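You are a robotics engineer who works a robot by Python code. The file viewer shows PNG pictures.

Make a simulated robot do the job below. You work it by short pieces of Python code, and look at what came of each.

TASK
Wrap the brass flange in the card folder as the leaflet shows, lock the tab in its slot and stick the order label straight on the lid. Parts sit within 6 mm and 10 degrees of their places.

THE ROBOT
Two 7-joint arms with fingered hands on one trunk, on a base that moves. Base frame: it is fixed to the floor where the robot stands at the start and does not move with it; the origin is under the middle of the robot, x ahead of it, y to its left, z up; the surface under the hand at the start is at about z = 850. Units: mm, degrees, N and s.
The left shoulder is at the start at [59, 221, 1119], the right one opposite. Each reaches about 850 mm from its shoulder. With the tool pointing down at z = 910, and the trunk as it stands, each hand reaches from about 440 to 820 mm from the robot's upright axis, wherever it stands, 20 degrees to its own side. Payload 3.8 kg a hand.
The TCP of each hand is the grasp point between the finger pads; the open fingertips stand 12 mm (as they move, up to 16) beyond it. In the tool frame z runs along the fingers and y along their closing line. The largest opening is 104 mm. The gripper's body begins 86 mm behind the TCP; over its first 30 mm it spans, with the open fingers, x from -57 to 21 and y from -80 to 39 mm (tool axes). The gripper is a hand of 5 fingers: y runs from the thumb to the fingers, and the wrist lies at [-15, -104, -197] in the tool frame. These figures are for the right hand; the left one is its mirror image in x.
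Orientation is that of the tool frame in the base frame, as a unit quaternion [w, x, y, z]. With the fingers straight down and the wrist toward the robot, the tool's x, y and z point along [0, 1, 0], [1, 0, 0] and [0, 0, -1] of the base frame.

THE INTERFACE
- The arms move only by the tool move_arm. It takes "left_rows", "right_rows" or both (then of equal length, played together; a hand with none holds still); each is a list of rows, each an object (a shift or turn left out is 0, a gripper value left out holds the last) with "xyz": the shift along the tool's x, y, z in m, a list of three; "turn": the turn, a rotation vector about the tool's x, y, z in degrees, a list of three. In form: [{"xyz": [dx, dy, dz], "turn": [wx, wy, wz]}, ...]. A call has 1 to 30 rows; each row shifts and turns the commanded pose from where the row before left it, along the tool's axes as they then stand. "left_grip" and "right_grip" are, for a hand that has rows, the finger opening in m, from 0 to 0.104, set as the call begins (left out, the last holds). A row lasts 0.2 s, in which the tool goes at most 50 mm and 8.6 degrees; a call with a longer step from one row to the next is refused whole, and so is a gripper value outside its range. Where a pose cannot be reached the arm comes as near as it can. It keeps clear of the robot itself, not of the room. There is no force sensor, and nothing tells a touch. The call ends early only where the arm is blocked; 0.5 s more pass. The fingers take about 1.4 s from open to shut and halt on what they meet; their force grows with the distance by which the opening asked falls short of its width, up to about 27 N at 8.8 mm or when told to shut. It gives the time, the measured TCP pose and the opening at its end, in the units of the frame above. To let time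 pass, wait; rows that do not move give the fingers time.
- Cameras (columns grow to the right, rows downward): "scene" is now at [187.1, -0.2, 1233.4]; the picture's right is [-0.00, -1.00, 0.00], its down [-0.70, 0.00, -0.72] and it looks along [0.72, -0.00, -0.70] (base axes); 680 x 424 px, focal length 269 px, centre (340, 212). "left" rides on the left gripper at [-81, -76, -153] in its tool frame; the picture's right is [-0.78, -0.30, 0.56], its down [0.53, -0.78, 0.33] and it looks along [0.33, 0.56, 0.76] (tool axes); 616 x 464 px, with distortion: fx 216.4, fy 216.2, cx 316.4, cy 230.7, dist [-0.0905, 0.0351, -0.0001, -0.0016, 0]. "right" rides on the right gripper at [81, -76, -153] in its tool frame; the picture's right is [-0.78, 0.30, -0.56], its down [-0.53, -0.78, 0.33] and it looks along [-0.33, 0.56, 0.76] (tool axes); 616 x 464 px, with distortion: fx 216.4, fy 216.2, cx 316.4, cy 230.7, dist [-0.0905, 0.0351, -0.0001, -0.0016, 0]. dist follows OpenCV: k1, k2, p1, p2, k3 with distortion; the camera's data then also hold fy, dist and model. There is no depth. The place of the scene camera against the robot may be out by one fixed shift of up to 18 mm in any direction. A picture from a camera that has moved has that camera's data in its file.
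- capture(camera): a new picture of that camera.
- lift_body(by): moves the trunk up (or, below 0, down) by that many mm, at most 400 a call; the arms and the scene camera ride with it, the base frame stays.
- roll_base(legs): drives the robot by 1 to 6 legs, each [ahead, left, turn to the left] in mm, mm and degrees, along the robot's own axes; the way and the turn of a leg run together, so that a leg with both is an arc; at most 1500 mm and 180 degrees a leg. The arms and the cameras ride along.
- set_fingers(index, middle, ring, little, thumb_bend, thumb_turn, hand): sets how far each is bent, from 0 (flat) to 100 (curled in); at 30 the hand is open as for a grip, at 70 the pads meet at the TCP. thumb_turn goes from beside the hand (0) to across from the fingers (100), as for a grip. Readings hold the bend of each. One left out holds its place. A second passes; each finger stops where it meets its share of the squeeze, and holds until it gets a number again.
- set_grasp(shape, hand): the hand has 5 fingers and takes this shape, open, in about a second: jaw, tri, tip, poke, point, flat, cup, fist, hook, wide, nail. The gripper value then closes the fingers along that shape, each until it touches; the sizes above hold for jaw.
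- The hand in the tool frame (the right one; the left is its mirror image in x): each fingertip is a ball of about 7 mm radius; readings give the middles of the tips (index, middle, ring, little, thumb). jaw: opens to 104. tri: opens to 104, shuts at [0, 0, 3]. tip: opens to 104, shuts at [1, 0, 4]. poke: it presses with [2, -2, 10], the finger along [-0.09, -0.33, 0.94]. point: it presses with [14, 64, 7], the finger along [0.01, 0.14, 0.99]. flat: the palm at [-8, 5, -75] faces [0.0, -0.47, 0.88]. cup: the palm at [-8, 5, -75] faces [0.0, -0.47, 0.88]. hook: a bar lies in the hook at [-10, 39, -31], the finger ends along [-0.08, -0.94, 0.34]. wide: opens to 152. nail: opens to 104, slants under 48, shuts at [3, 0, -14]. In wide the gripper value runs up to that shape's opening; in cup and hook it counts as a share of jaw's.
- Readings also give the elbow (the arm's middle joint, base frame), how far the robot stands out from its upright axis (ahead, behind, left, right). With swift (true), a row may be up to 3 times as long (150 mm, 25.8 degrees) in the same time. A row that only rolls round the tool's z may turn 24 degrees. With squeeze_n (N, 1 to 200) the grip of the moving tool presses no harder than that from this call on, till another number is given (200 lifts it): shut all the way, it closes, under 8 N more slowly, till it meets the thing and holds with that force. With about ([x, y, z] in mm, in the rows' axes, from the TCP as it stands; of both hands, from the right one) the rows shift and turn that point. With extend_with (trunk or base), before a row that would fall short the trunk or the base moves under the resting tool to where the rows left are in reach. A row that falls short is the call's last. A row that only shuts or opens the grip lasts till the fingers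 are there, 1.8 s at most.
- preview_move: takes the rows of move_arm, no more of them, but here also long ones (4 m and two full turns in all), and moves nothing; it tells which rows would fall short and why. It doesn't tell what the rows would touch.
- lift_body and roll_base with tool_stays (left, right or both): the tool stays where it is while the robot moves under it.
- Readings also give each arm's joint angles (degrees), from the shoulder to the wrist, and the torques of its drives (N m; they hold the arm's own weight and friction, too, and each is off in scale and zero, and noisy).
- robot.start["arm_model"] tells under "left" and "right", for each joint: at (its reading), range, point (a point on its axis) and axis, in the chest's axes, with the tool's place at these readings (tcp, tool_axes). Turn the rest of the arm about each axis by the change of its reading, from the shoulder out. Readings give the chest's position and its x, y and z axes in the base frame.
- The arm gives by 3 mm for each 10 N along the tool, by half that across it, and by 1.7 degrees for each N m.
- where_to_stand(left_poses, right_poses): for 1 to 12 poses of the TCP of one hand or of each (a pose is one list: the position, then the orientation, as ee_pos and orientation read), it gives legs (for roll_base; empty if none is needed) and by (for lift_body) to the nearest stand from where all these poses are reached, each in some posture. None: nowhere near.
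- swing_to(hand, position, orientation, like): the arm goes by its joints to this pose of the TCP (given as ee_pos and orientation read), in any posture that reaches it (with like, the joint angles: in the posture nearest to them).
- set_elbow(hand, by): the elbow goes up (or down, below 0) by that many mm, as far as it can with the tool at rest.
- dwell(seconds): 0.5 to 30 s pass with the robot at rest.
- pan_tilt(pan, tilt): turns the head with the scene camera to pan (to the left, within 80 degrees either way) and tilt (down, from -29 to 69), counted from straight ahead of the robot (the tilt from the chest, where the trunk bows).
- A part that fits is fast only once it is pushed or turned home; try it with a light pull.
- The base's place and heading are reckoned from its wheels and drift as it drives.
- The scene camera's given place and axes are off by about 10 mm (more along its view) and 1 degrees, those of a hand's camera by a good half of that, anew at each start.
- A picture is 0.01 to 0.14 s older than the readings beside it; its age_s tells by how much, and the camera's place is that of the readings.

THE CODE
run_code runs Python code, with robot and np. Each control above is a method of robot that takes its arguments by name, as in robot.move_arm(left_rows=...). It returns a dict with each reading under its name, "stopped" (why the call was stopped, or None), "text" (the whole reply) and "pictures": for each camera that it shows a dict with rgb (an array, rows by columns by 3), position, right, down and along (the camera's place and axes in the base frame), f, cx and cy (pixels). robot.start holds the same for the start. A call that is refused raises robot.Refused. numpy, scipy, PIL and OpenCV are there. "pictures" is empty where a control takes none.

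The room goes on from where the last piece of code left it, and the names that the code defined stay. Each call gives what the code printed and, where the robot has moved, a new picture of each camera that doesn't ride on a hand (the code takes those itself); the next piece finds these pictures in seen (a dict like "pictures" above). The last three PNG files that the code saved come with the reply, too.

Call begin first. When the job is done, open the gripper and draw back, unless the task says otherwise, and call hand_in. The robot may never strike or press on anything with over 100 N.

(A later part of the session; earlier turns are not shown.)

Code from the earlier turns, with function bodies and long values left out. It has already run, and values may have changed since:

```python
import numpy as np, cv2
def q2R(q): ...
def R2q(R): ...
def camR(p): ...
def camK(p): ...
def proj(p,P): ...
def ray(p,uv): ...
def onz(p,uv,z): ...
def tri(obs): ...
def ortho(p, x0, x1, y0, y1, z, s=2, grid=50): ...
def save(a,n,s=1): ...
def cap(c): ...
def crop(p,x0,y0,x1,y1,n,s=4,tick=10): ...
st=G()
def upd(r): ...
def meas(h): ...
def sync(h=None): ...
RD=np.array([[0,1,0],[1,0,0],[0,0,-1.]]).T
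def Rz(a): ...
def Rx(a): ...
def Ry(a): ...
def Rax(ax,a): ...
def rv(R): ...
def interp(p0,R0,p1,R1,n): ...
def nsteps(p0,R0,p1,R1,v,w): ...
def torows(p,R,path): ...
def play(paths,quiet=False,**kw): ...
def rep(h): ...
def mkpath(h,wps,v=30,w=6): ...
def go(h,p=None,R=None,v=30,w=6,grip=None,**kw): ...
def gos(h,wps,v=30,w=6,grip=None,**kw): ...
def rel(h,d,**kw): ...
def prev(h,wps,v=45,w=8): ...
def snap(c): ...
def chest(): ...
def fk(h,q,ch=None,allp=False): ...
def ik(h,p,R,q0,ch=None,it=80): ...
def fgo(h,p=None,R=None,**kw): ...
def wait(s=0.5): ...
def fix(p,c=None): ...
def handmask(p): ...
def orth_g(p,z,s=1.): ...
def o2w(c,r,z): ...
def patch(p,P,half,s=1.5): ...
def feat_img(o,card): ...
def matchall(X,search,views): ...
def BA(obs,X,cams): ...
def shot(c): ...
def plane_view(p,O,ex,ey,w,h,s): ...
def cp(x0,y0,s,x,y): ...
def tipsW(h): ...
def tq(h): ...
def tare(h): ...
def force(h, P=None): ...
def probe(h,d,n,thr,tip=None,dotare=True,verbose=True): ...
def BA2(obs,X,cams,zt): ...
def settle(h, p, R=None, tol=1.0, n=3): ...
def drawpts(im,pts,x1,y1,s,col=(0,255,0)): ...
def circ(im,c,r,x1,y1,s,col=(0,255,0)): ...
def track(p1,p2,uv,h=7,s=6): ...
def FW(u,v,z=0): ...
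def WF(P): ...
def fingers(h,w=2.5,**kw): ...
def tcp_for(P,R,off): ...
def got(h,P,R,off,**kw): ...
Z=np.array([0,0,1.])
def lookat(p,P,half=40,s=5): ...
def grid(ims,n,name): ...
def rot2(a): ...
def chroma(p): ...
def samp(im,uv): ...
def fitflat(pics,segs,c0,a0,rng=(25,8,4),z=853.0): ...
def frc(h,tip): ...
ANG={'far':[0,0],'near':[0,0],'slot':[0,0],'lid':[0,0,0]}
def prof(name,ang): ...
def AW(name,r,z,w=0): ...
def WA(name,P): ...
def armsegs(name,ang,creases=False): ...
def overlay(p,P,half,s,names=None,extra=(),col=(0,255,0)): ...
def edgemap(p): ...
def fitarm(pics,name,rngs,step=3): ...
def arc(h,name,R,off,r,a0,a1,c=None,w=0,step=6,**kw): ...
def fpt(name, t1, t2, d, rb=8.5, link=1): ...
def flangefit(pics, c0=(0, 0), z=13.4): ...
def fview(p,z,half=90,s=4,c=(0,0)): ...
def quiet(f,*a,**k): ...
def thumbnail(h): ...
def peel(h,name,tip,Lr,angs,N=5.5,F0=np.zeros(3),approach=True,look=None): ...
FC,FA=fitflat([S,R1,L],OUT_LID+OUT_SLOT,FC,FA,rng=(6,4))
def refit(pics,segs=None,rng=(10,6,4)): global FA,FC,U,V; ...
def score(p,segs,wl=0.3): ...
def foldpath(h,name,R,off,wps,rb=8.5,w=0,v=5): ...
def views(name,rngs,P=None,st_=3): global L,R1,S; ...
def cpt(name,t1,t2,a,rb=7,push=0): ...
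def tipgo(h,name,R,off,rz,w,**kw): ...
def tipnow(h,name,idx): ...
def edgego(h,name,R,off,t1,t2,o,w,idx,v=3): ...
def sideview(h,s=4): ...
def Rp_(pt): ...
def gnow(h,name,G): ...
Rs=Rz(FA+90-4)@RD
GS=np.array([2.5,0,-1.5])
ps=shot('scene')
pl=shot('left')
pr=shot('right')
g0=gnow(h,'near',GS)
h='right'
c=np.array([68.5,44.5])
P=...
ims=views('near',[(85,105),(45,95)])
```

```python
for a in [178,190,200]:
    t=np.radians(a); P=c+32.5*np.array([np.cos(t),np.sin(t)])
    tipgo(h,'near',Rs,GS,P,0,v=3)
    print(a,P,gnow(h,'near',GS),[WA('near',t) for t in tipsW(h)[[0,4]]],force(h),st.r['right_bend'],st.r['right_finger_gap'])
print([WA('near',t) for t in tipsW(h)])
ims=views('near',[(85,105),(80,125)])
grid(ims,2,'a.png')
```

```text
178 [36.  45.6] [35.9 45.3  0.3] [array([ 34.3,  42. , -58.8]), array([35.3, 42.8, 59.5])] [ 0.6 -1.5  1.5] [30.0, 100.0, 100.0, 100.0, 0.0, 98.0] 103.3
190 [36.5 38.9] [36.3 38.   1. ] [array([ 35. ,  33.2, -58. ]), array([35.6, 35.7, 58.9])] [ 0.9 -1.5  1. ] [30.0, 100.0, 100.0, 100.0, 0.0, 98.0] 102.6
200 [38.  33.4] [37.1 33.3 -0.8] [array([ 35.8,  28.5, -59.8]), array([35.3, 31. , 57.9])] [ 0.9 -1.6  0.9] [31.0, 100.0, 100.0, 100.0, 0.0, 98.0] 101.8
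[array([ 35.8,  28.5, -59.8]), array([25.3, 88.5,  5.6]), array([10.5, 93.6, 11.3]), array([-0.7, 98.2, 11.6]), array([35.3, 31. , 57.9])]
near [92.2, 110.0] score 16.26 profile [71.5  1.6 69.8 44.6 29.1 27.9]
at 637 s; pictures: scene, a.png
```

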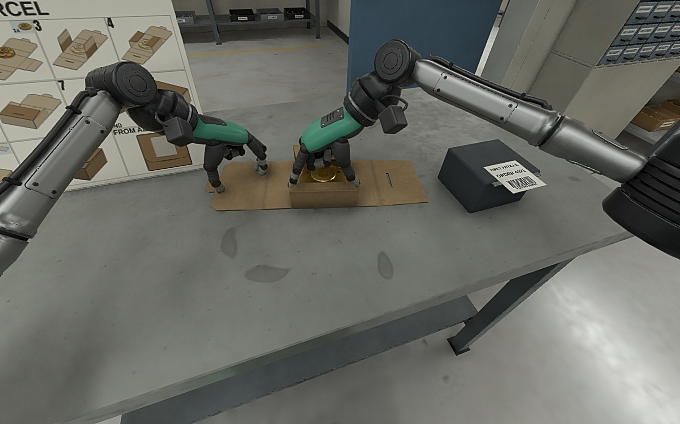

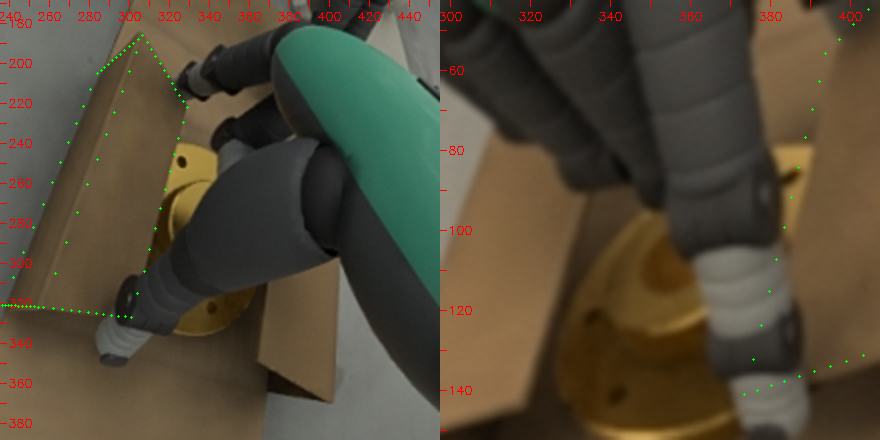

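```python
for a in [209]:
    t=np.radians(a); P=c+32*np.array([np.cos(t),np.sin(t)])
    tipgo(h,'near',Rs,GS,P,0,v=3)
    print(a,P,gnow(h,'near',GS),[WA('near',t) for t in tipsW(h)[[0,4]]],force(h),st.r['right_bend'],st.r['right_finger_gap'])
ims=views('near',[(85,105),(100,130)])
for a in [198,186]:
    t=np.radians(a); P=c+32*np.array([np.cos(t),np.sin(t)])
    tipgo(h,'near',Rs,GS,P,0,v=3)
    print(a,P,gnow(h,'near',GS),force(h),st.r['right_finger_gap'])
fingers(h,index=18,thumb_bend=15,w=1.5)
print([WA('near',t) for t in tipsW(h)])
ims+=views('near',[(85,105),(60,110)])
grid(ims,2,'a.png')
```

```text
209 [40.5 29. ] [40.3 28.3  1.4] [array([ 39. ,  23.2, -56.9]), array([38.4, 26. , 60.1])] [ 1.  -1.1  0.1] [31.0, 100.0, 100.0, 100.0, 0.0, 98.0] 101.1
near [89.2, 122.2] score 16.09 profile [71.5  1.6 72.1 44.6 34.5 21.7]
198 [38.1 34.6] [37.8 33.2  0.2] [ 0.8 -0.8 -1. ] 100.9
186 [36.7 41.2] [36.3 40.  -0.2] [ 0.4 -0.6 -1.9] 100.3
right [18.0, 100.0, 100.0, 100.0, 21.0, 98.0] [[8.3, 74.8, -5.2], [-9.9, -5.8, -56.7], [-25.0, -10.5, -61.7], [-36.2, -10.1, -66.3], [-2.2, -70.9, -2.9]]
[array([ 37.3,  43.3, -74.9]), array([24.5, 95. ,  6.6]), array([  9.8, 100.1,  12.3]), array([ -1.4, 104.7,  12.6]), array([36.3, 41.3, 71.2])]
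near [87.6, 78.8] score 15.72 profile [71.5  1.6 73.3 44.6 30.5 54.9]
at 642 s; pictures: scene, a.png
```

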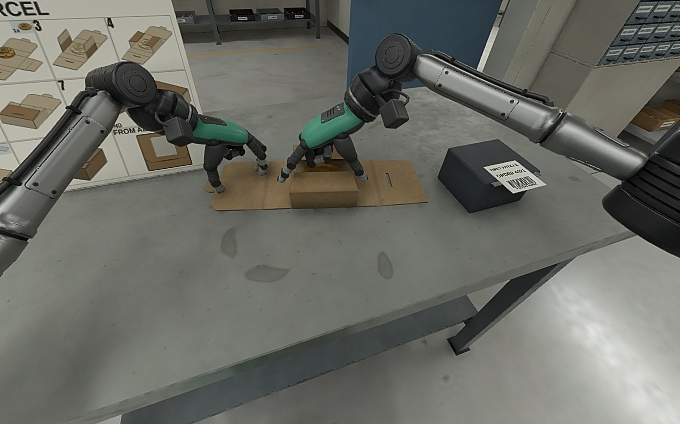

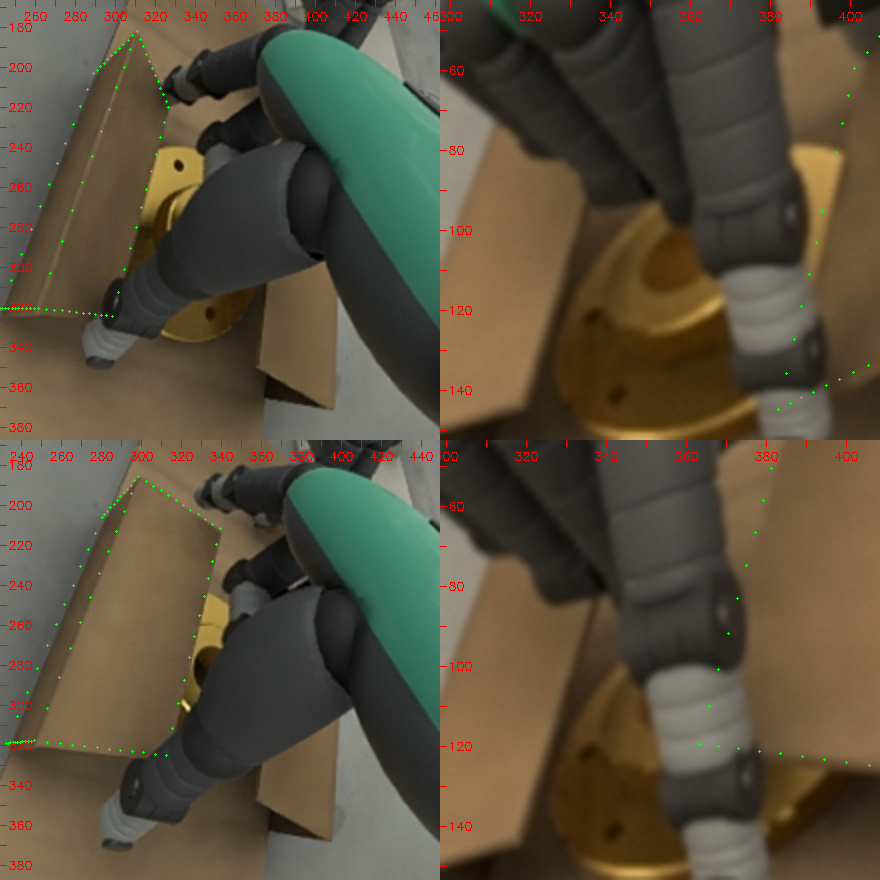

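```python
rel(h,[0,0,35],quiet=True,v=12)
fingers(h,index=30,thumb_bend=30,w=1.2)
IT=np.array(st.r['right_fingertips'][0])
tipgo(h,'near',Rs,IT,(38,75),0,v=15)
tare(h)
for rz in [(38,58),(38,48),(37,40),(36,33)]:
    tipgo(h,'near',Rs,IT,rz,0,v=4); print(rz,tipnow(h,'near',[0]),force(h,tipsW(h)[0]))
ims=views('near',[(85,115),(80,125)])
wait(3)
for rz in [(37,42),(38,52),(38,62),(38,80)]:
    tipgo(h,'near',Rs,IT,rz,0,v=2.5); print(rz,tipnow(h,'near',[0]),force(h,tipsW(h)[0]))
ims+=views('near',[(80,105),(60,110)])
grid(ims,2,'a.png')
```

```text
right [30.0, 100.0, 100.0, 100.0, 30.0, 98.0] [[5.9, 58.7, 3.0], [-9.9, -5.8, -56.7], [-25.0, -10.5, -61.7], [-36.2, -10.1, -66.3], [-1.9, -58.9, 1.5]]
(38, 58) [38.2 57.  -0.7] [-0.6 -0.4  0.4]
(38, 48) [37.3 46.9  4.1] [0.3 0.8 0.6]
(37, 40) [35.2 42.9 -5.9] [ 0.  -0.7  1.1]
(36, 33) [37.6 33.6 -3.5] [1.3 0.6 1.6]
near [105.6, 108.8] score 16.34 profile [71.5  1.6 59.9 43.  23.6 18.2]
(37, 42) [36.6 41.4 -1.5] [0.8 1.  0.1]
(38, 52) [40.  52.   1.6] [ 0.3  0.5 -0.4]
(38, 62) [39.4 62.3  1.6] [ 0.   0.2 -0.3]
(38, 80) [40.7 80.4  2.1] [-0.2  0.7 -0.5]
near [94.2, 83.2] score 16.02 profile [71.5  1.6 68.4 44.5 24.4 46.5]
at 659 s; pictures: scene, a.png
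```

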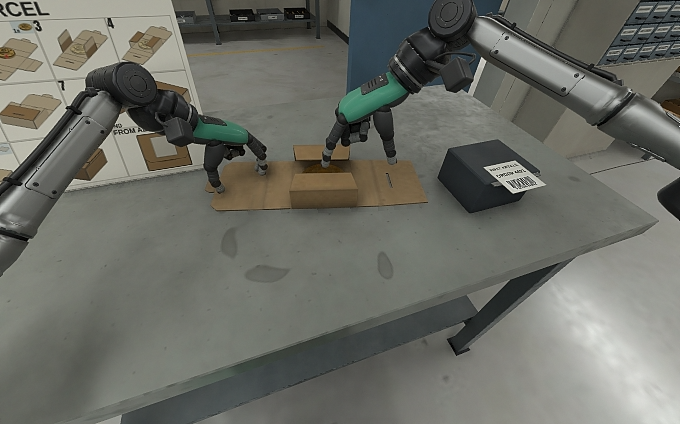

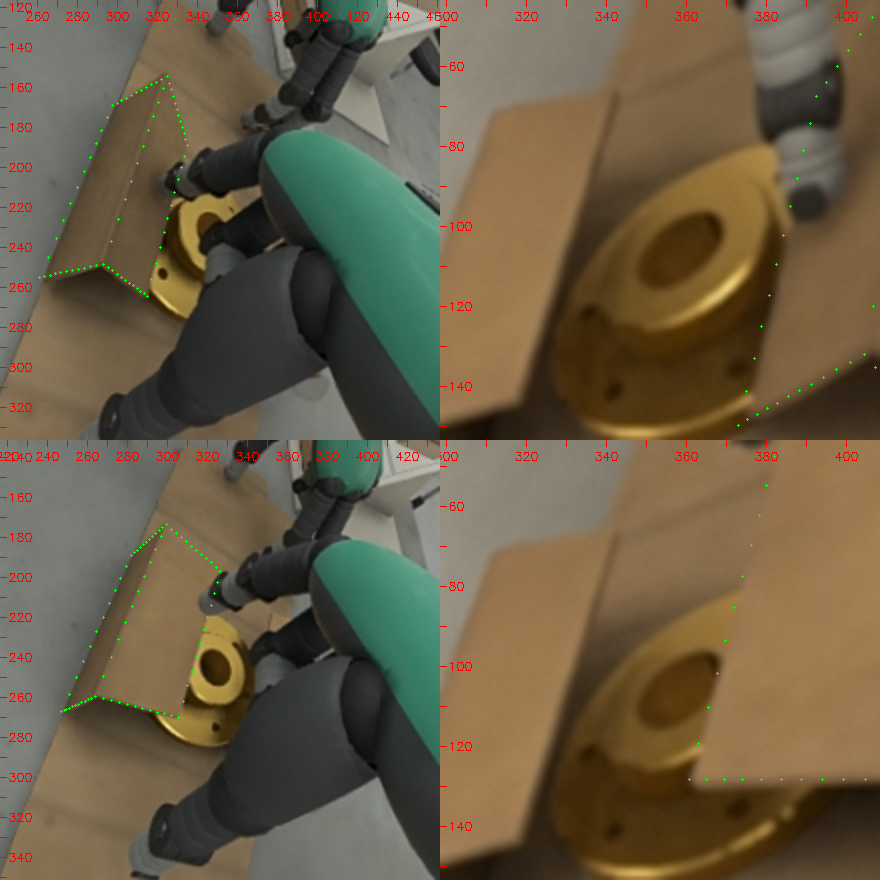

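```python
rel(h,[0,0,45],quiet=True,v=15)
S=shot('scene');R1=shot('right');L=shot('left')
refit([S,R1,L])
a=ortho(S,400,700,-520,-220,925,2); b=ortho(S,400,700,-520,-220,851,2)
save(np.hstack([a,b]),'a.png')
save(R1['rgb'],'b.png',1.5)
save(np.hstack([fview(R1,26,70,3),fview(L,26,70,3),fview(S,26,70,3)]),'c.png')
rep('right');rep('left')
```

```text
folder [ 593.3 -102.9] -8.64 n 126 med 1.27
right at [ 546.6 -153.9  977.7] err [-0.7  0.9 -0.6] rot [-0.  -0.1  0.3] gap 101.1 j [ 84  48 -60  88 103 -79 -40]
left at [623.   55.5 864.4] err [ 0.7 -0.1 10.1] rot [-0.1 -0.4  0.1] gap 66.3 j [ 62  18 -37  74  59 -76 -28]
at 660 s; pictures: scene, a.png, b.png, c.png
```

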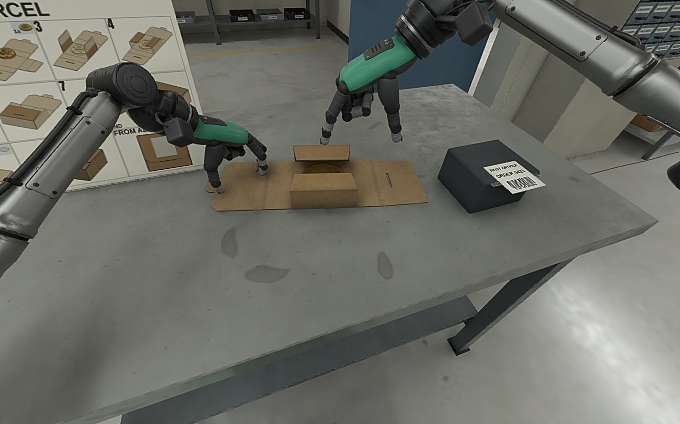

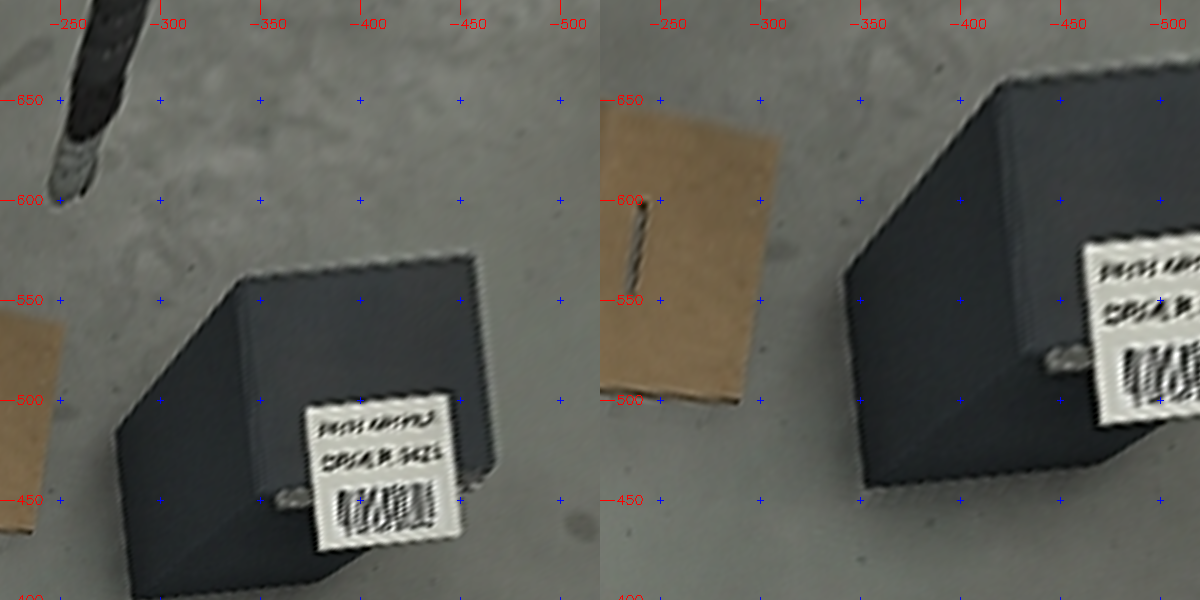

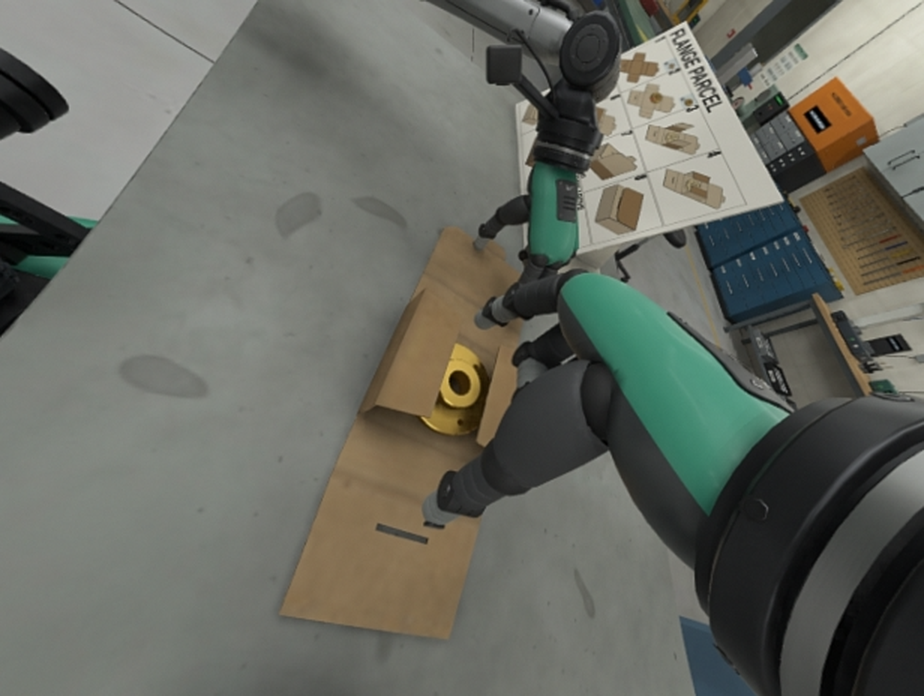

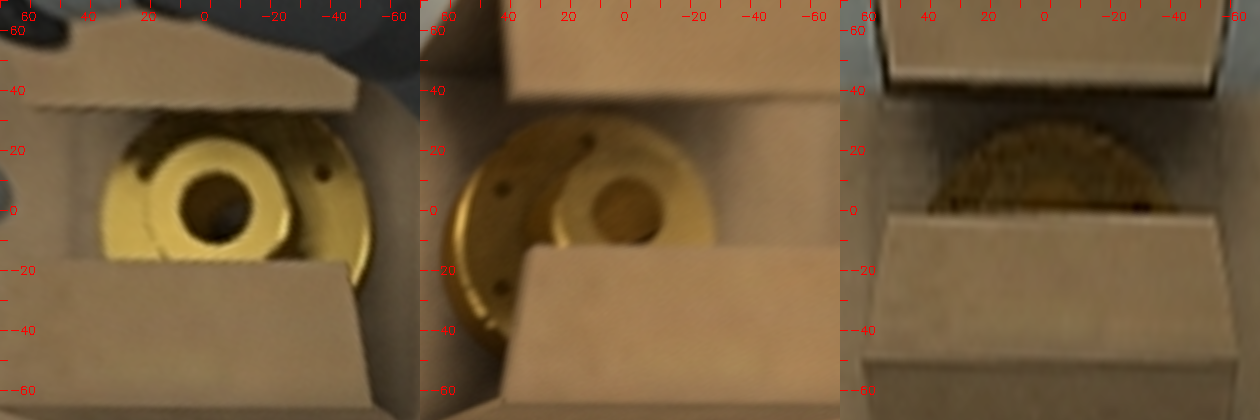

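```python
h='right'
TH=thumbnail(h)
Rn=Rz(FA+92)@Ry(-10)@RD
print(WA('slot',FW(42,-208,0)))
P=FW(42,-198.7-16,8.2)
p=tcp_for(P,Rn,TH); print('tcp',p,'cam',p+Rn@[81,-76,-153],'wrist',p+Rn@[-15,-104,-197])
print(prev(h,[(p+Z*110,Rn),(p+Z*30,Rn),(p,Rn)])[:400])
gos(h,[(p+Z*110,Rn),(p+Z*35,Rn)],v=20)
R1=shot('right'); S=shot('scene')
save(R1['rgb'],'b.png',1.5)
save(overlay(S,P+Z*50,80,5,['slot']),'a.png')
```

```text
right [97.0, 100.0, 99.0, 100.0, 40.0, 100.0] [[5.2, -10.2, -53.6], [-8.8, -7.1, -57.0], [-24.3, -9.5, -61.6], [-35.6, -9.1, -67.2], [0.5, -30.2, -14.8]]
[208.   0.  42.]
tcp [ 606.8 -289.5  849.2] cam [ 514.7 -380.8  986.6] wrist [ 605.9 -426.9 1025.1]
every row is in reach
right fingertips at the last pose, as now bent (base frame): [[600.0, -308.0, 900.0], [614.0, -307.0, 904.0], [629.0, -313.0, 909.0], [641.0, -314.0, 914.0], [603.0, -321.0, 859.0]]
right at [ 607.9 -291.7  882.4] err [ 1.1 -2.2 -1.8] rot [-0.  -0.   0.3] gap 28.1 j [ 78  42 -55  47 111 -88 -84]
at 670 s; pictures: scene, b.png, a.png
```

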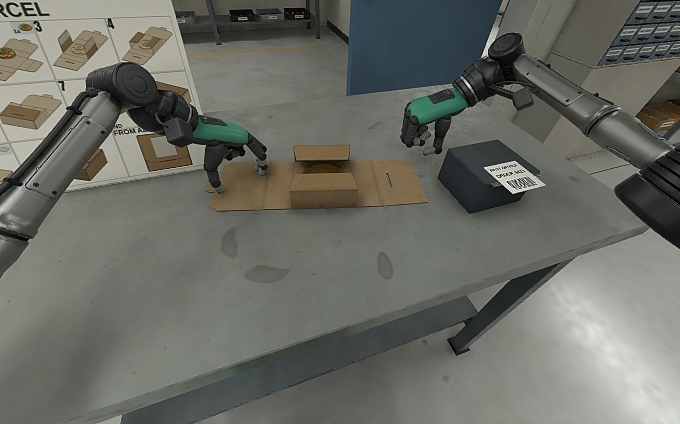

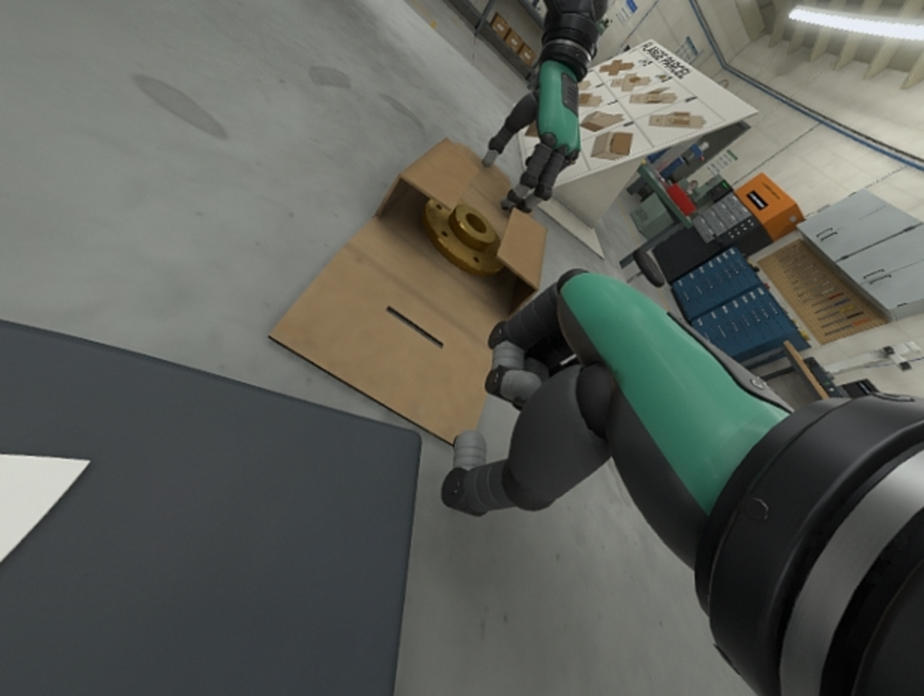

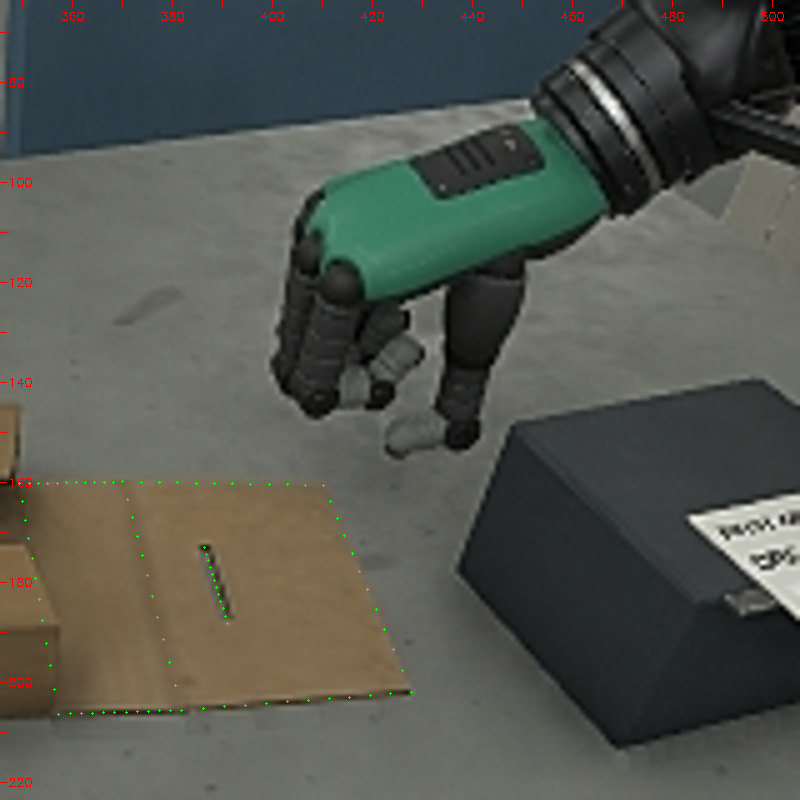

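```python
go(h,p+Z*7,v=8,quiet=True)
print(WA('slot',tipsW(h)[4]))
tare(h)
for i in range(8):
    rel(h,[0,0,-2 if i<2 else -1.2],quiet=True); T=tipsW(h); F=force(h,T[4])
    print(WA('slot',T[4]),F,meas(h)[0]-st.cmd[h][0])
    if F[2]>2.2: break
R1=shot('right'); save(lookat(R1,T[4],70,5),'a.png')
```

```text
[215.1  15.1  42.3]
[214.9  12.8  42.6] [-0.2 -0.4  0.1] [ 0.4 -0.2 -0.5]
[214.3  11.5  42.6] [-0.4 -0.2  0.1] [0.5 0.4 0.3]
[215.7  10.   42.6] [-0.2 -0.1 -0. ] [ 0.3 -1.   0. ]
[214.1   8.4  42.7] [-0.3 -0.2  0.1] [ 0.7  0.5 -0.5]
[214.4   7.9  42.3] [0.  0.2 0.2] [0.3 0.3 0.2]
[215.6   7.3  42.9] [-0.3  1.   2.1] [ 0.6 -1.   0.8]
[215.5   7.3  42.9] [-1.2 -0.5  4.6] [ 0.7 -0.9  1.9]
at 674 s; pictures: scene, a.png
```

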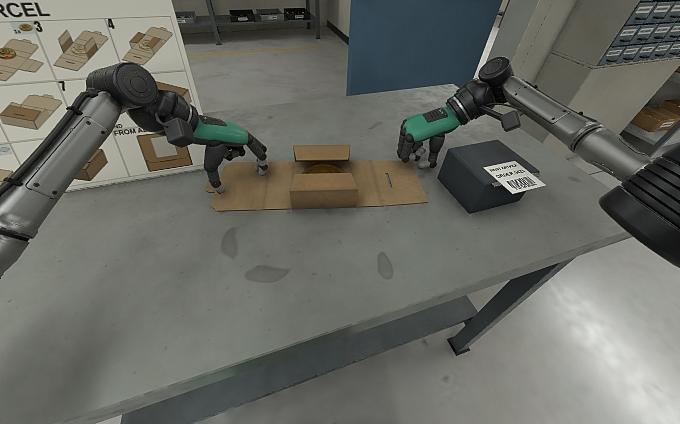

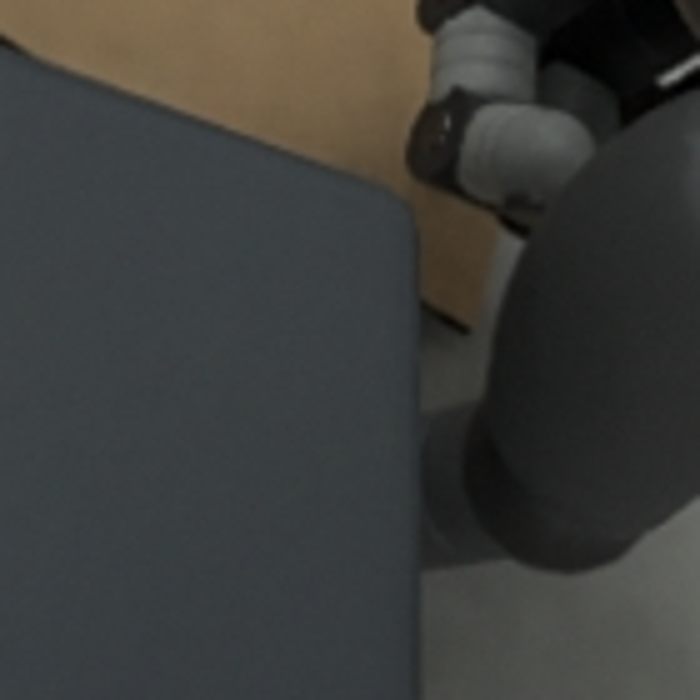

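```python
rel(h,[0,0,1.1],quiet=True)
peel(h,'slot',4,137,[1,2.5,4,6,8,10],N=5.0,look=None)
S=shot('scene'); R1=shot('right')
save(np.hstack([overlay(S,P+Z*30,60,6,['slot'])]),'a.png'); save(R1['rgb'],'b.png')
```

```text
[211.7   8.1  42.3] [ 0.1 -2.   4.1]
[209.2   7.6  42.8] [-0.5 -2.1  4.6]
[207.4   7.6  42.3] [-0.4 -1.2  3.8]
[206.5   7.5  42.5] [-0.7 -1.5  4.1]
[205.4   8.2  44.1] [-0.4 -1.5  3.7]
[203.5   7.5  42.7] [-0.7 -1.9  4.3]
[203.    7.7  43. ] [-1.3 -2.9  4.2]
[203.1   8.6  42. ] [-2.1 -5.6  4.2]
1 [202.9   8.   42.6] [ 0.7 -4.8 -0.9] N 4.6 dl 0
2.5 [203.5  11.2  43. ] [ 1.  -3.8 -1.5] N 3.6 dl 0.1
4 [203.   14.2  42. ] [ 0.4 -5.6 -1. ] N 5.4 dl 0.6
6 [202.5  19.1  43.3] [ 0.4 -4.7 -0.4] N 4.5 dl 0.5
8 [202.7  22.4  42.3] [ 0.5 -5.3 -1.1] N 4.9 dl 0.7
10 [202.3  28.2  41.6] [-0.6 -4.8 -0.6] N 4.7 dl 0.7
at 683 s; pictures: scene, a.png, b.png
```

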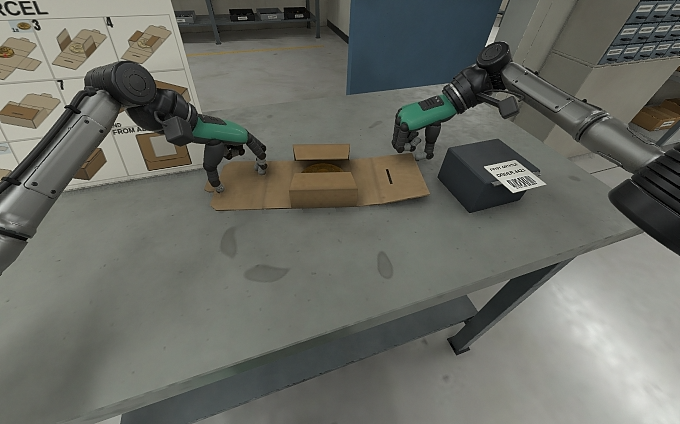

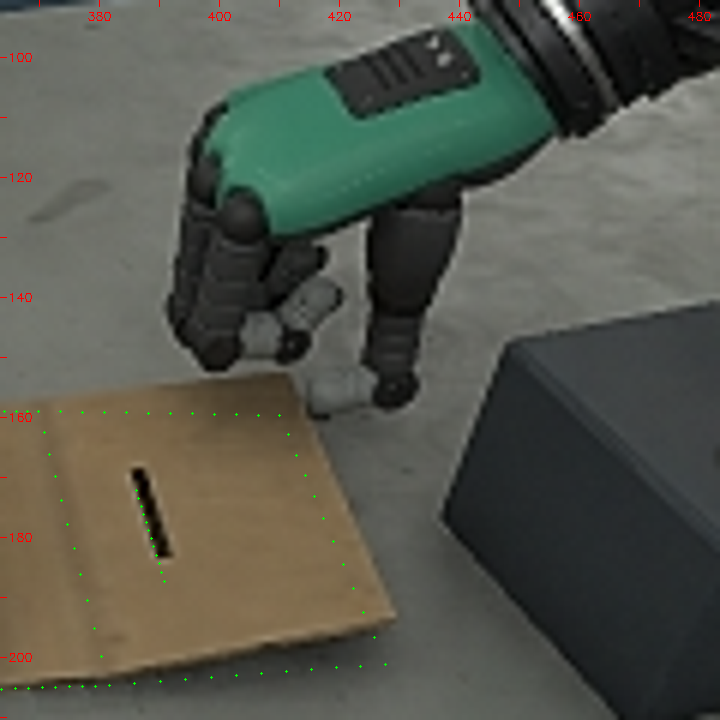

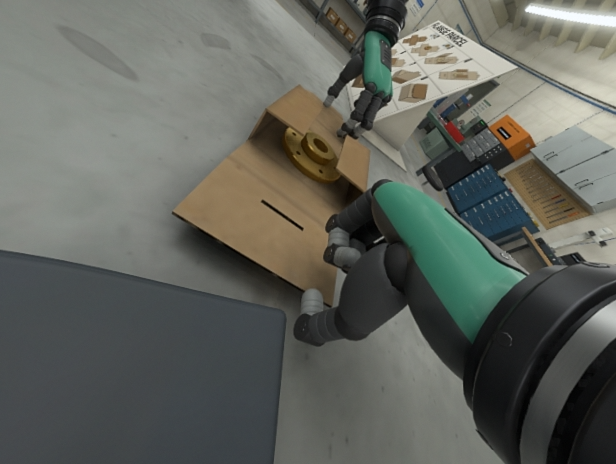

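```python
peel(h,'slot',4,137,[12,14,16,18,20,22,24,26,28,30,32,34],N=5.0,approach=False)
S=shot('scene'); R1=shot('right')
fitarm([S,R1],'slot',[(0,40),(0,50)],3)
save(np.hstack([overlay(S,P+Z*50,70,5,['slot'])]),'a.png'); save(R1['rgb'],'b.png')
```

```text
12 [201.2  32.1  42.6] [-0.8 -6.4 -0.7] N 6.2 dl 0.8
14 [200.5  37.   40.6] [ 0.6 -5.6 -1. ] N 5.0 dl 0.4
16 [198.6  40.2  42.1] [-0.1 -5.5 -0.6] N 5.1 dl 0.4
18 [197.6  45.9  41.1] [-0.7 -6.1  0.2] N 5.9 dl 0.4
20 [196.4  48.3  42.9] [ 0.4 -5.  -0.6] N 4.4 dl 0.0
22 [194.4  53.6  41.9] [ 0.6 -4.5 -0.9] N 3.7 dl 0.3
24 [191.7  57.   41.3] [ 0.5 -6.3  0. ] N 5.6 dl 0.7
26 [190.2  62.1  41.8] [ 0.2 -5.3 -0. ] N 4.7 dl 0.5
28 [187.7  66.2  42.2] [ 0.  -5.8 -0.2] N 4.9 dl 0.6
30 [185.2  72.2  42.4] [-0.1 -6.   0.7] N 5.5 dl 0.7
32 [183.7  75.6  42.7] [-0.9 -5.   0.1] N 4.3 dl 0.5
34 [179.4  79.4  40.9] [-0.2 -5.9  0.8] N 5.3 dl 0.7
slot [24.8, 11.2] score 20.11 profile [ 61.8   1.6 104.   21.1 177.1  74.2]
at 692 s; pictures: scene, a.png, b.png
```

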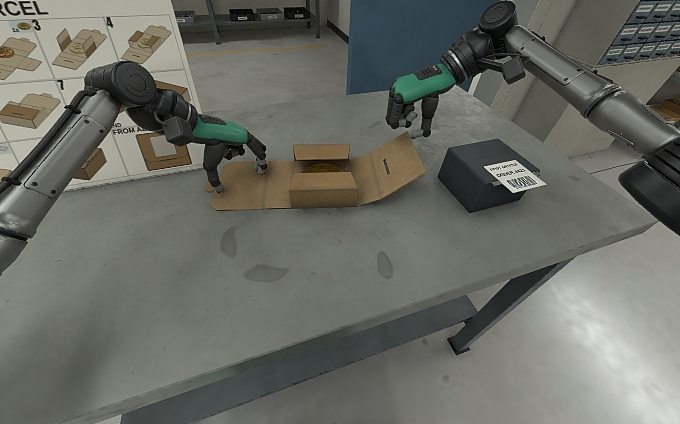

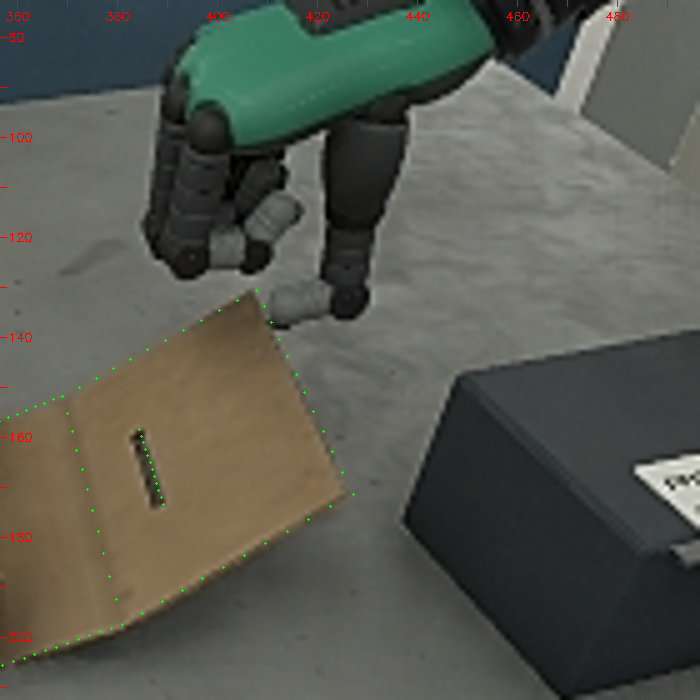

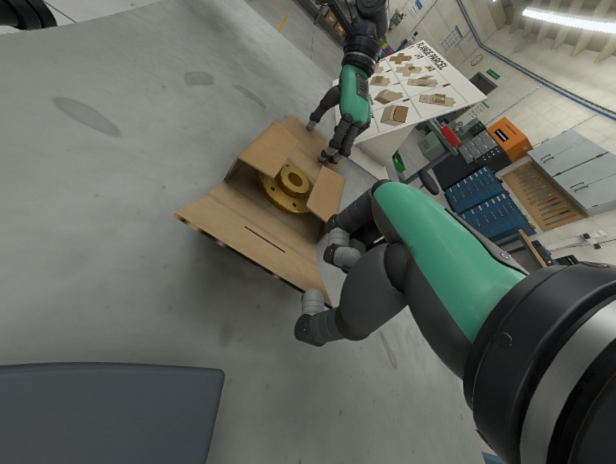

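```python
e0=prof('slot',ANG['slot'])[2]
pc,Rc=st.cmd[h]; E=Rc.T@(AW('slot',e0[0],e0[1],42)-pc); print(E,TH)
def chord(t1,t2,name='slot'):
    P=prof(name,[t1,t2]); d=P[2]-P[0]; return np.degrees(np.arctan2(d[1],d[0]))
ch0=chord(*ANG['slot'])
def Rpush(t1,t2): return Rz(FA+92)@Ry(-10+0.9*(chord(t1,t2)-ch0))@RD
wps=[(tcp_for(AW('slot',*prof('slot',a)[2],42),Rpush(*a),E),Rpush(*a)) for a in [(24,22),(23,33),(22,45),(21,57),(20,70),(20,85),(20,100)]]
print(prev(h,wps)[:500])
for (p_,R_),a in list(zip(wps,[(24,22),(23,33),(22,45)])):
    go(h,p_,R_,v=4,w=2,quiet=True); T=tipsW(h); print(a,WA('slot',T[4]),prof('slot',a)[2],force(h,T[4]))
S=shot('scene'); R1=shot('right')
fitarm([S,R1],'slot',[(10,40),(10,60)],3)
save(np.hstack([overlay(S,FW(0,-130,70),70,5,['slot'])]),'a.png'); save(R1['rgb'],'b.png')
```

```text
[  0.5 -32.5  -7.6] [  0.5 -30.2 -14.8]
every row is in reach
right fingertips at the last pose, as now bent (base frame): [[627.0, -120.0, 964.0], [641.0, -116.0, 965.0], [656.0, -118.0, 970.0], [668.0, -115.0, 973.0], [626.0, -163.0, 950.0]]
(24, 22) [169.2  93.2  41.1] [167.1  85.5] [-2.1 -5.8  1.5]
(23, 33) [156.7 101.3  41. ] [155.2  94.7] [-3.  -4.   1.5]
(22, 45) [136.9 107.4  41.7] [140.2 102.2] [-2.3  1.  -2.1]
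slot [10.0, 6.8] score 20.31 profile [ 61.8   1.6 107.6   9.7 194.1  35.8]
at 695 s; pictures: scene, a.png, b.png
```

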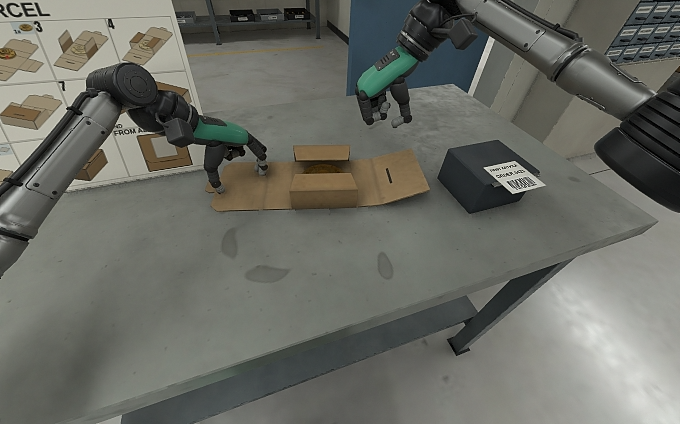

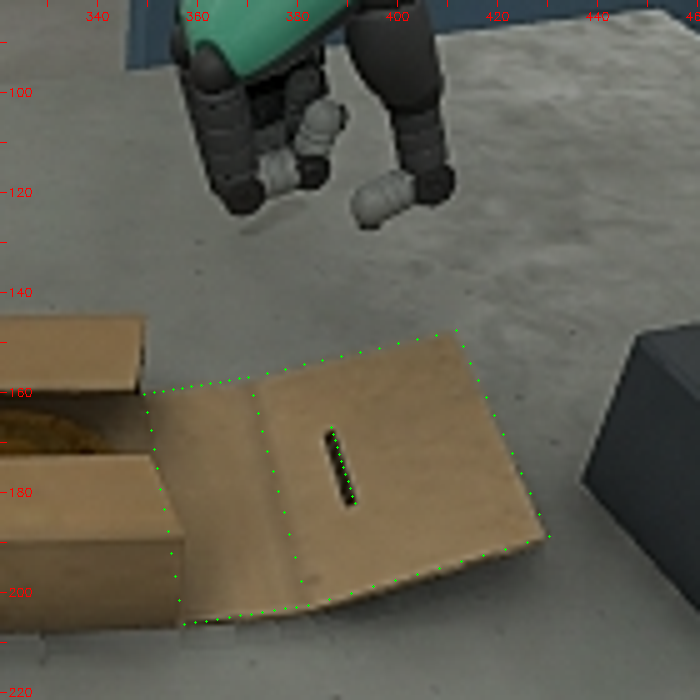

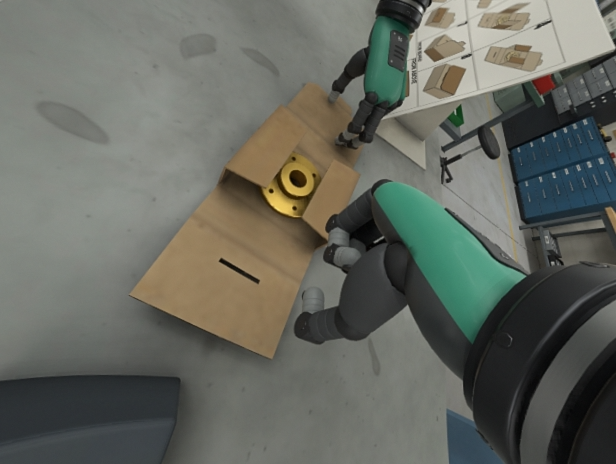

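```python
Rw=Rz(FA)@Rx(-8)@RD
print('wrist dir',Rw@[0,0,-1])
p1=FW(0,-165,125)
print(prev(h,[(p1,Rw),(FW(0,-182,22),Rw),(FW(0,-120,100),Rw),(FW(0,-40,60),Rw),(FW(0,15,40),Rw)])[:600])
print(st.cmd[h][0])
```

```text
wrist dir [0.  0.1 1. ]
every row is in reach
right fingertips at the last pose, as now bent (base frame): [[587.0, -74.0, 942.0], [588.0, -87.0, 948.0], [583.0, -101.0, 954.0], [582.0, -112.0, 961.0], [566.0, -80.0, 904.0]]
[ 617.9 -217.   940.6]
at 695 s; pictures: scene
```

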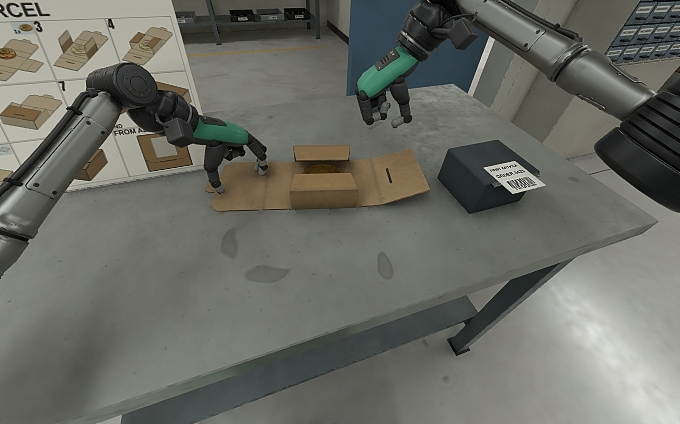

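```python
go(h,p1,Rw,v=20,w=7)
upd(robot.set_grasp(shape='wide',hand=h)); wait(2)
print(st.r['right_bend'],st.r['right_fingertips'],st.r['right_finger_gap'])
im1=sideview(h)
fingers(h,middle=100,ring=100,little=100,w=2.5)
R1=shot('right'); S=shot('scene'); L=shot('left')
fitarm([S,R1],'slot',[(0,20),(0,20)],2)
save(R1['rgb'],'b.png',1.5); save(L['rgb'],'c.png',1.5)
```

```text
right at [ 569.6 -264.6  975.2] err [ 1.   1.5 -0.1] rot [-0.  -0.4  0.1] gap 28.1 j [ 89  59 -70 108  53 -86  51]
[14.0, 16.0, 13.0, 0.0, 0.0, 100.0] [[6.1, 82.0, -13.7], [-10.8, 82.8, -12.4], [-27.4, 83.5, -17.2], [-45.9, 77.9, -37.5], [-0.1, -83.2, -14.5]] 151.3
right [14.0, 97.0, 95.0, 87.0, 0.0, 100.0] [[6.1, 82.0, -13.7], [-10.1, -11.2, -51.6], [-23.0, -17.9, -52.6], [-31.4, -20.9, -40.1], [0.2, -83.5, -14.7]]
slot [10.0, 6.8] score 20.31 profile [ 61.8   1.6 107.6   9.7 194.1  35.8]
at 705 s; pictures: scene, b.png, c.png
```

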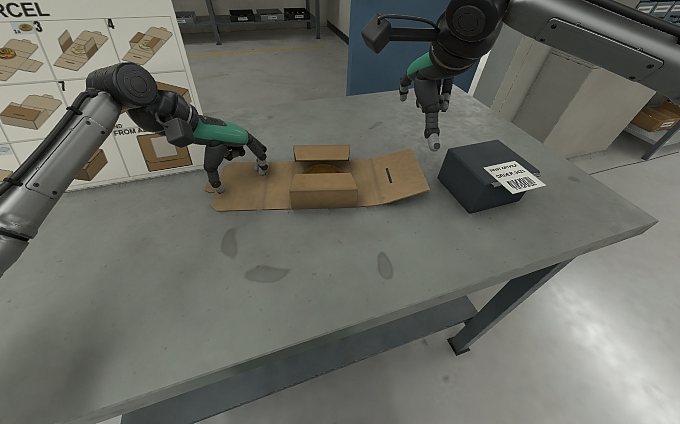

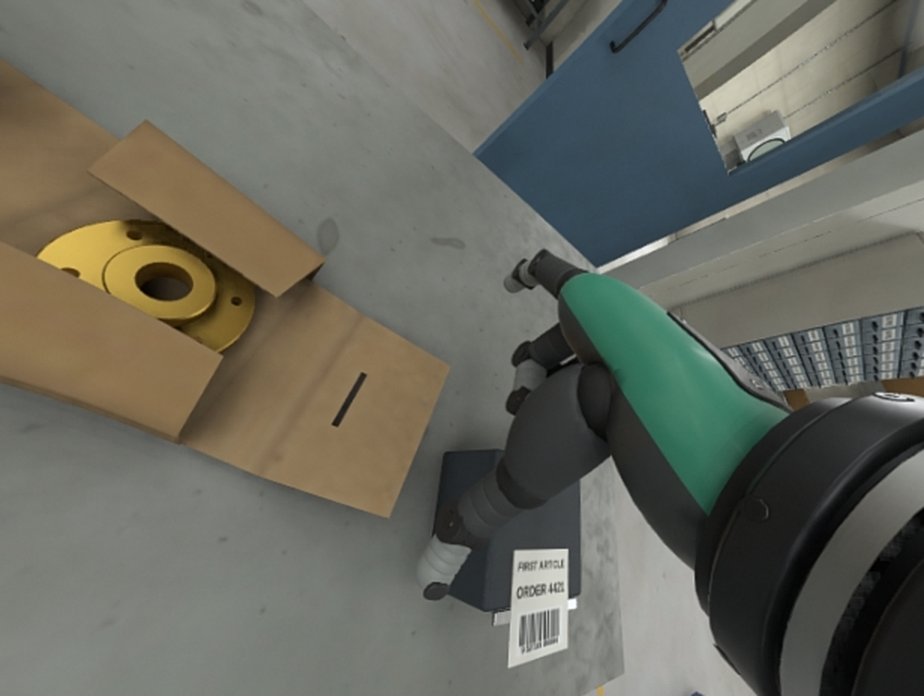

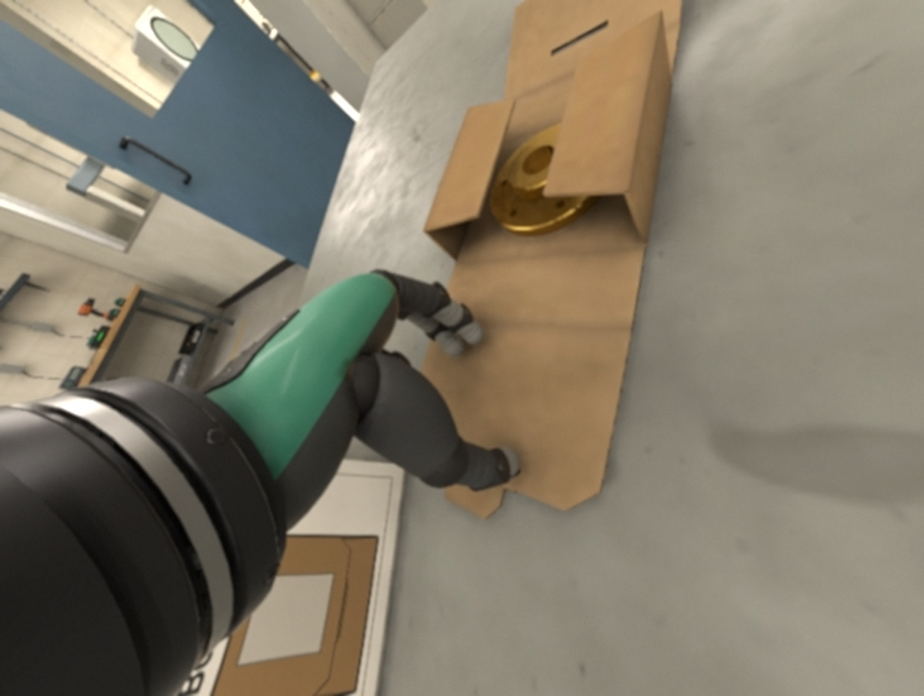

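```python
fingers(h,middle=0,ring=0,little=0,w=2.5)
Rw=Rz(FA-3.6)@Rx(-6)@RD
GW=np.array([2.7,0,-5.5])
def ppt(name,t1,t2,d,n=0): return fpt(name,t1,t2,d,-n)   # point on outer panel, n towards inner face
g=ppt('slot',10,6.8,76,0.5); print(g)
tipgo(h,'slot',Rw,GW,g+[0,40],0,v=15)
tare(h)
tipgo(h,'slot',Rw,GW,g,0,v=6)
print(gnow(h,'slot',GW),[WA('slot',t) for t in tipsW(h)],force(h))
R1=shot('right'); S=shot('scene')
save(np.hstack([overlay(S,AW('slot',*g),60,5,['slot'],tipsW(h)[[0,4]]),overlay(R1,AW('slot',*g),100,3,['slot'],tipsW(h)[[0,4]])]),'a.png')
```

```text
right [14.0, 12.0, 12.0, 1.0, 0.0, 100.0] [[6.1, 82.0, -13.7], [-11.0, 88.9, -9.0], [-32.8, 85.5, -15.3], [-52.7, 76.4, -37.0], [0.2, -83.5, -14.7]]
[180.2  32.1]
[179.2  32.    0.6] [array([179.8,  39.9,  82.7]), array([197.5,  50.5, 108.8]), array([218.2,  54.5,  96.3]), array([235.4,  69.3,  73.7]), array([175.8,  41.3, -82.9])] [ 0.5  0.1 -0.3]
at 713 s; pictures: scene, a.png
```

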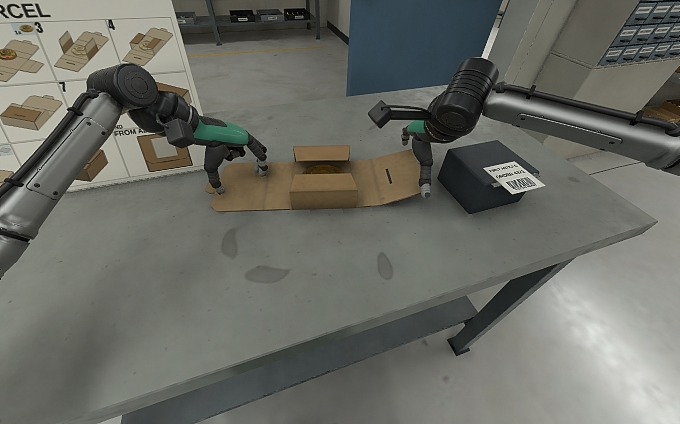

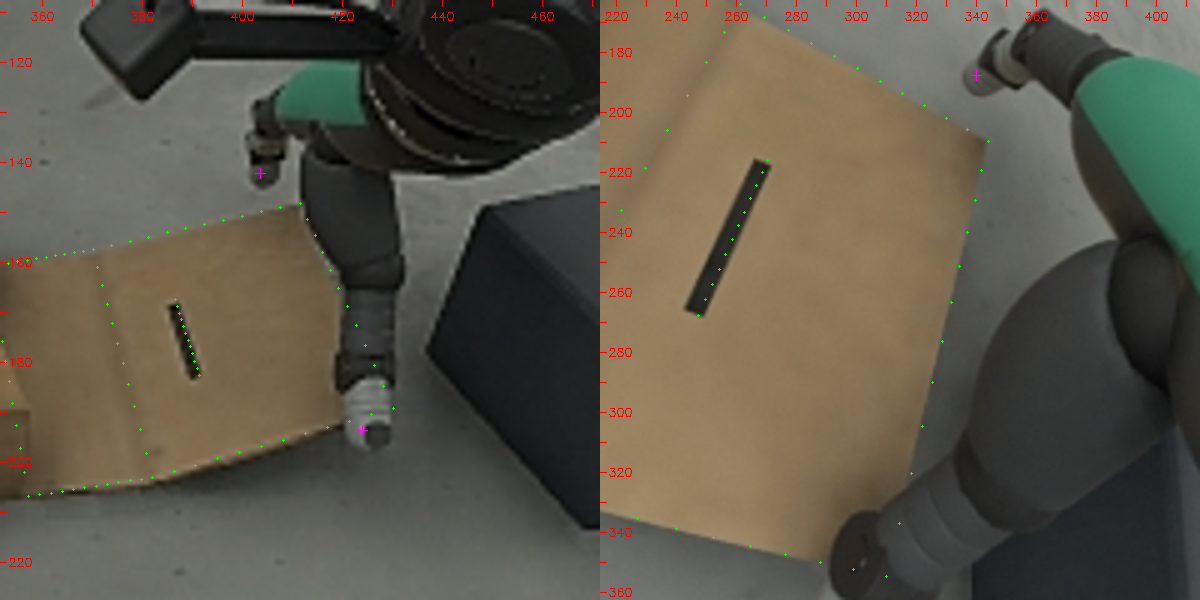

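```python
fingers(h,index=17,thumb_bend=14,w=1.0)
print([WA('slot',t) for t in tipsW(h)[[0,4]]],force(h))
R1=shot('right'); S=shot('scene')
save(np.hstack([overlay(S,AW('slot',*g),60,5,['slot'],tipsW(h)[[0,4]]),overlay(R1,AW('slot',*g),100,3,['slot'],tipsW(h)[[0,4]])]),'a.png')
```

```text
right [16.0, 0.0, 0.0, 1.0, 22.0, 100.0] [[8.1, 76.3, -6.0], [-10.7, 105.9, -20.0], [-32.7, 97.9, -24.2], [-52.7, 76.4, -37.0], [-19.8, -69.4, -6.4]]
[array([177.8,  31.8,  76.9]), array([196.9,  35. , -70.2])] [ 0.1 -0.1  0.1]
at 715 s; pictures: scene, a.png
```

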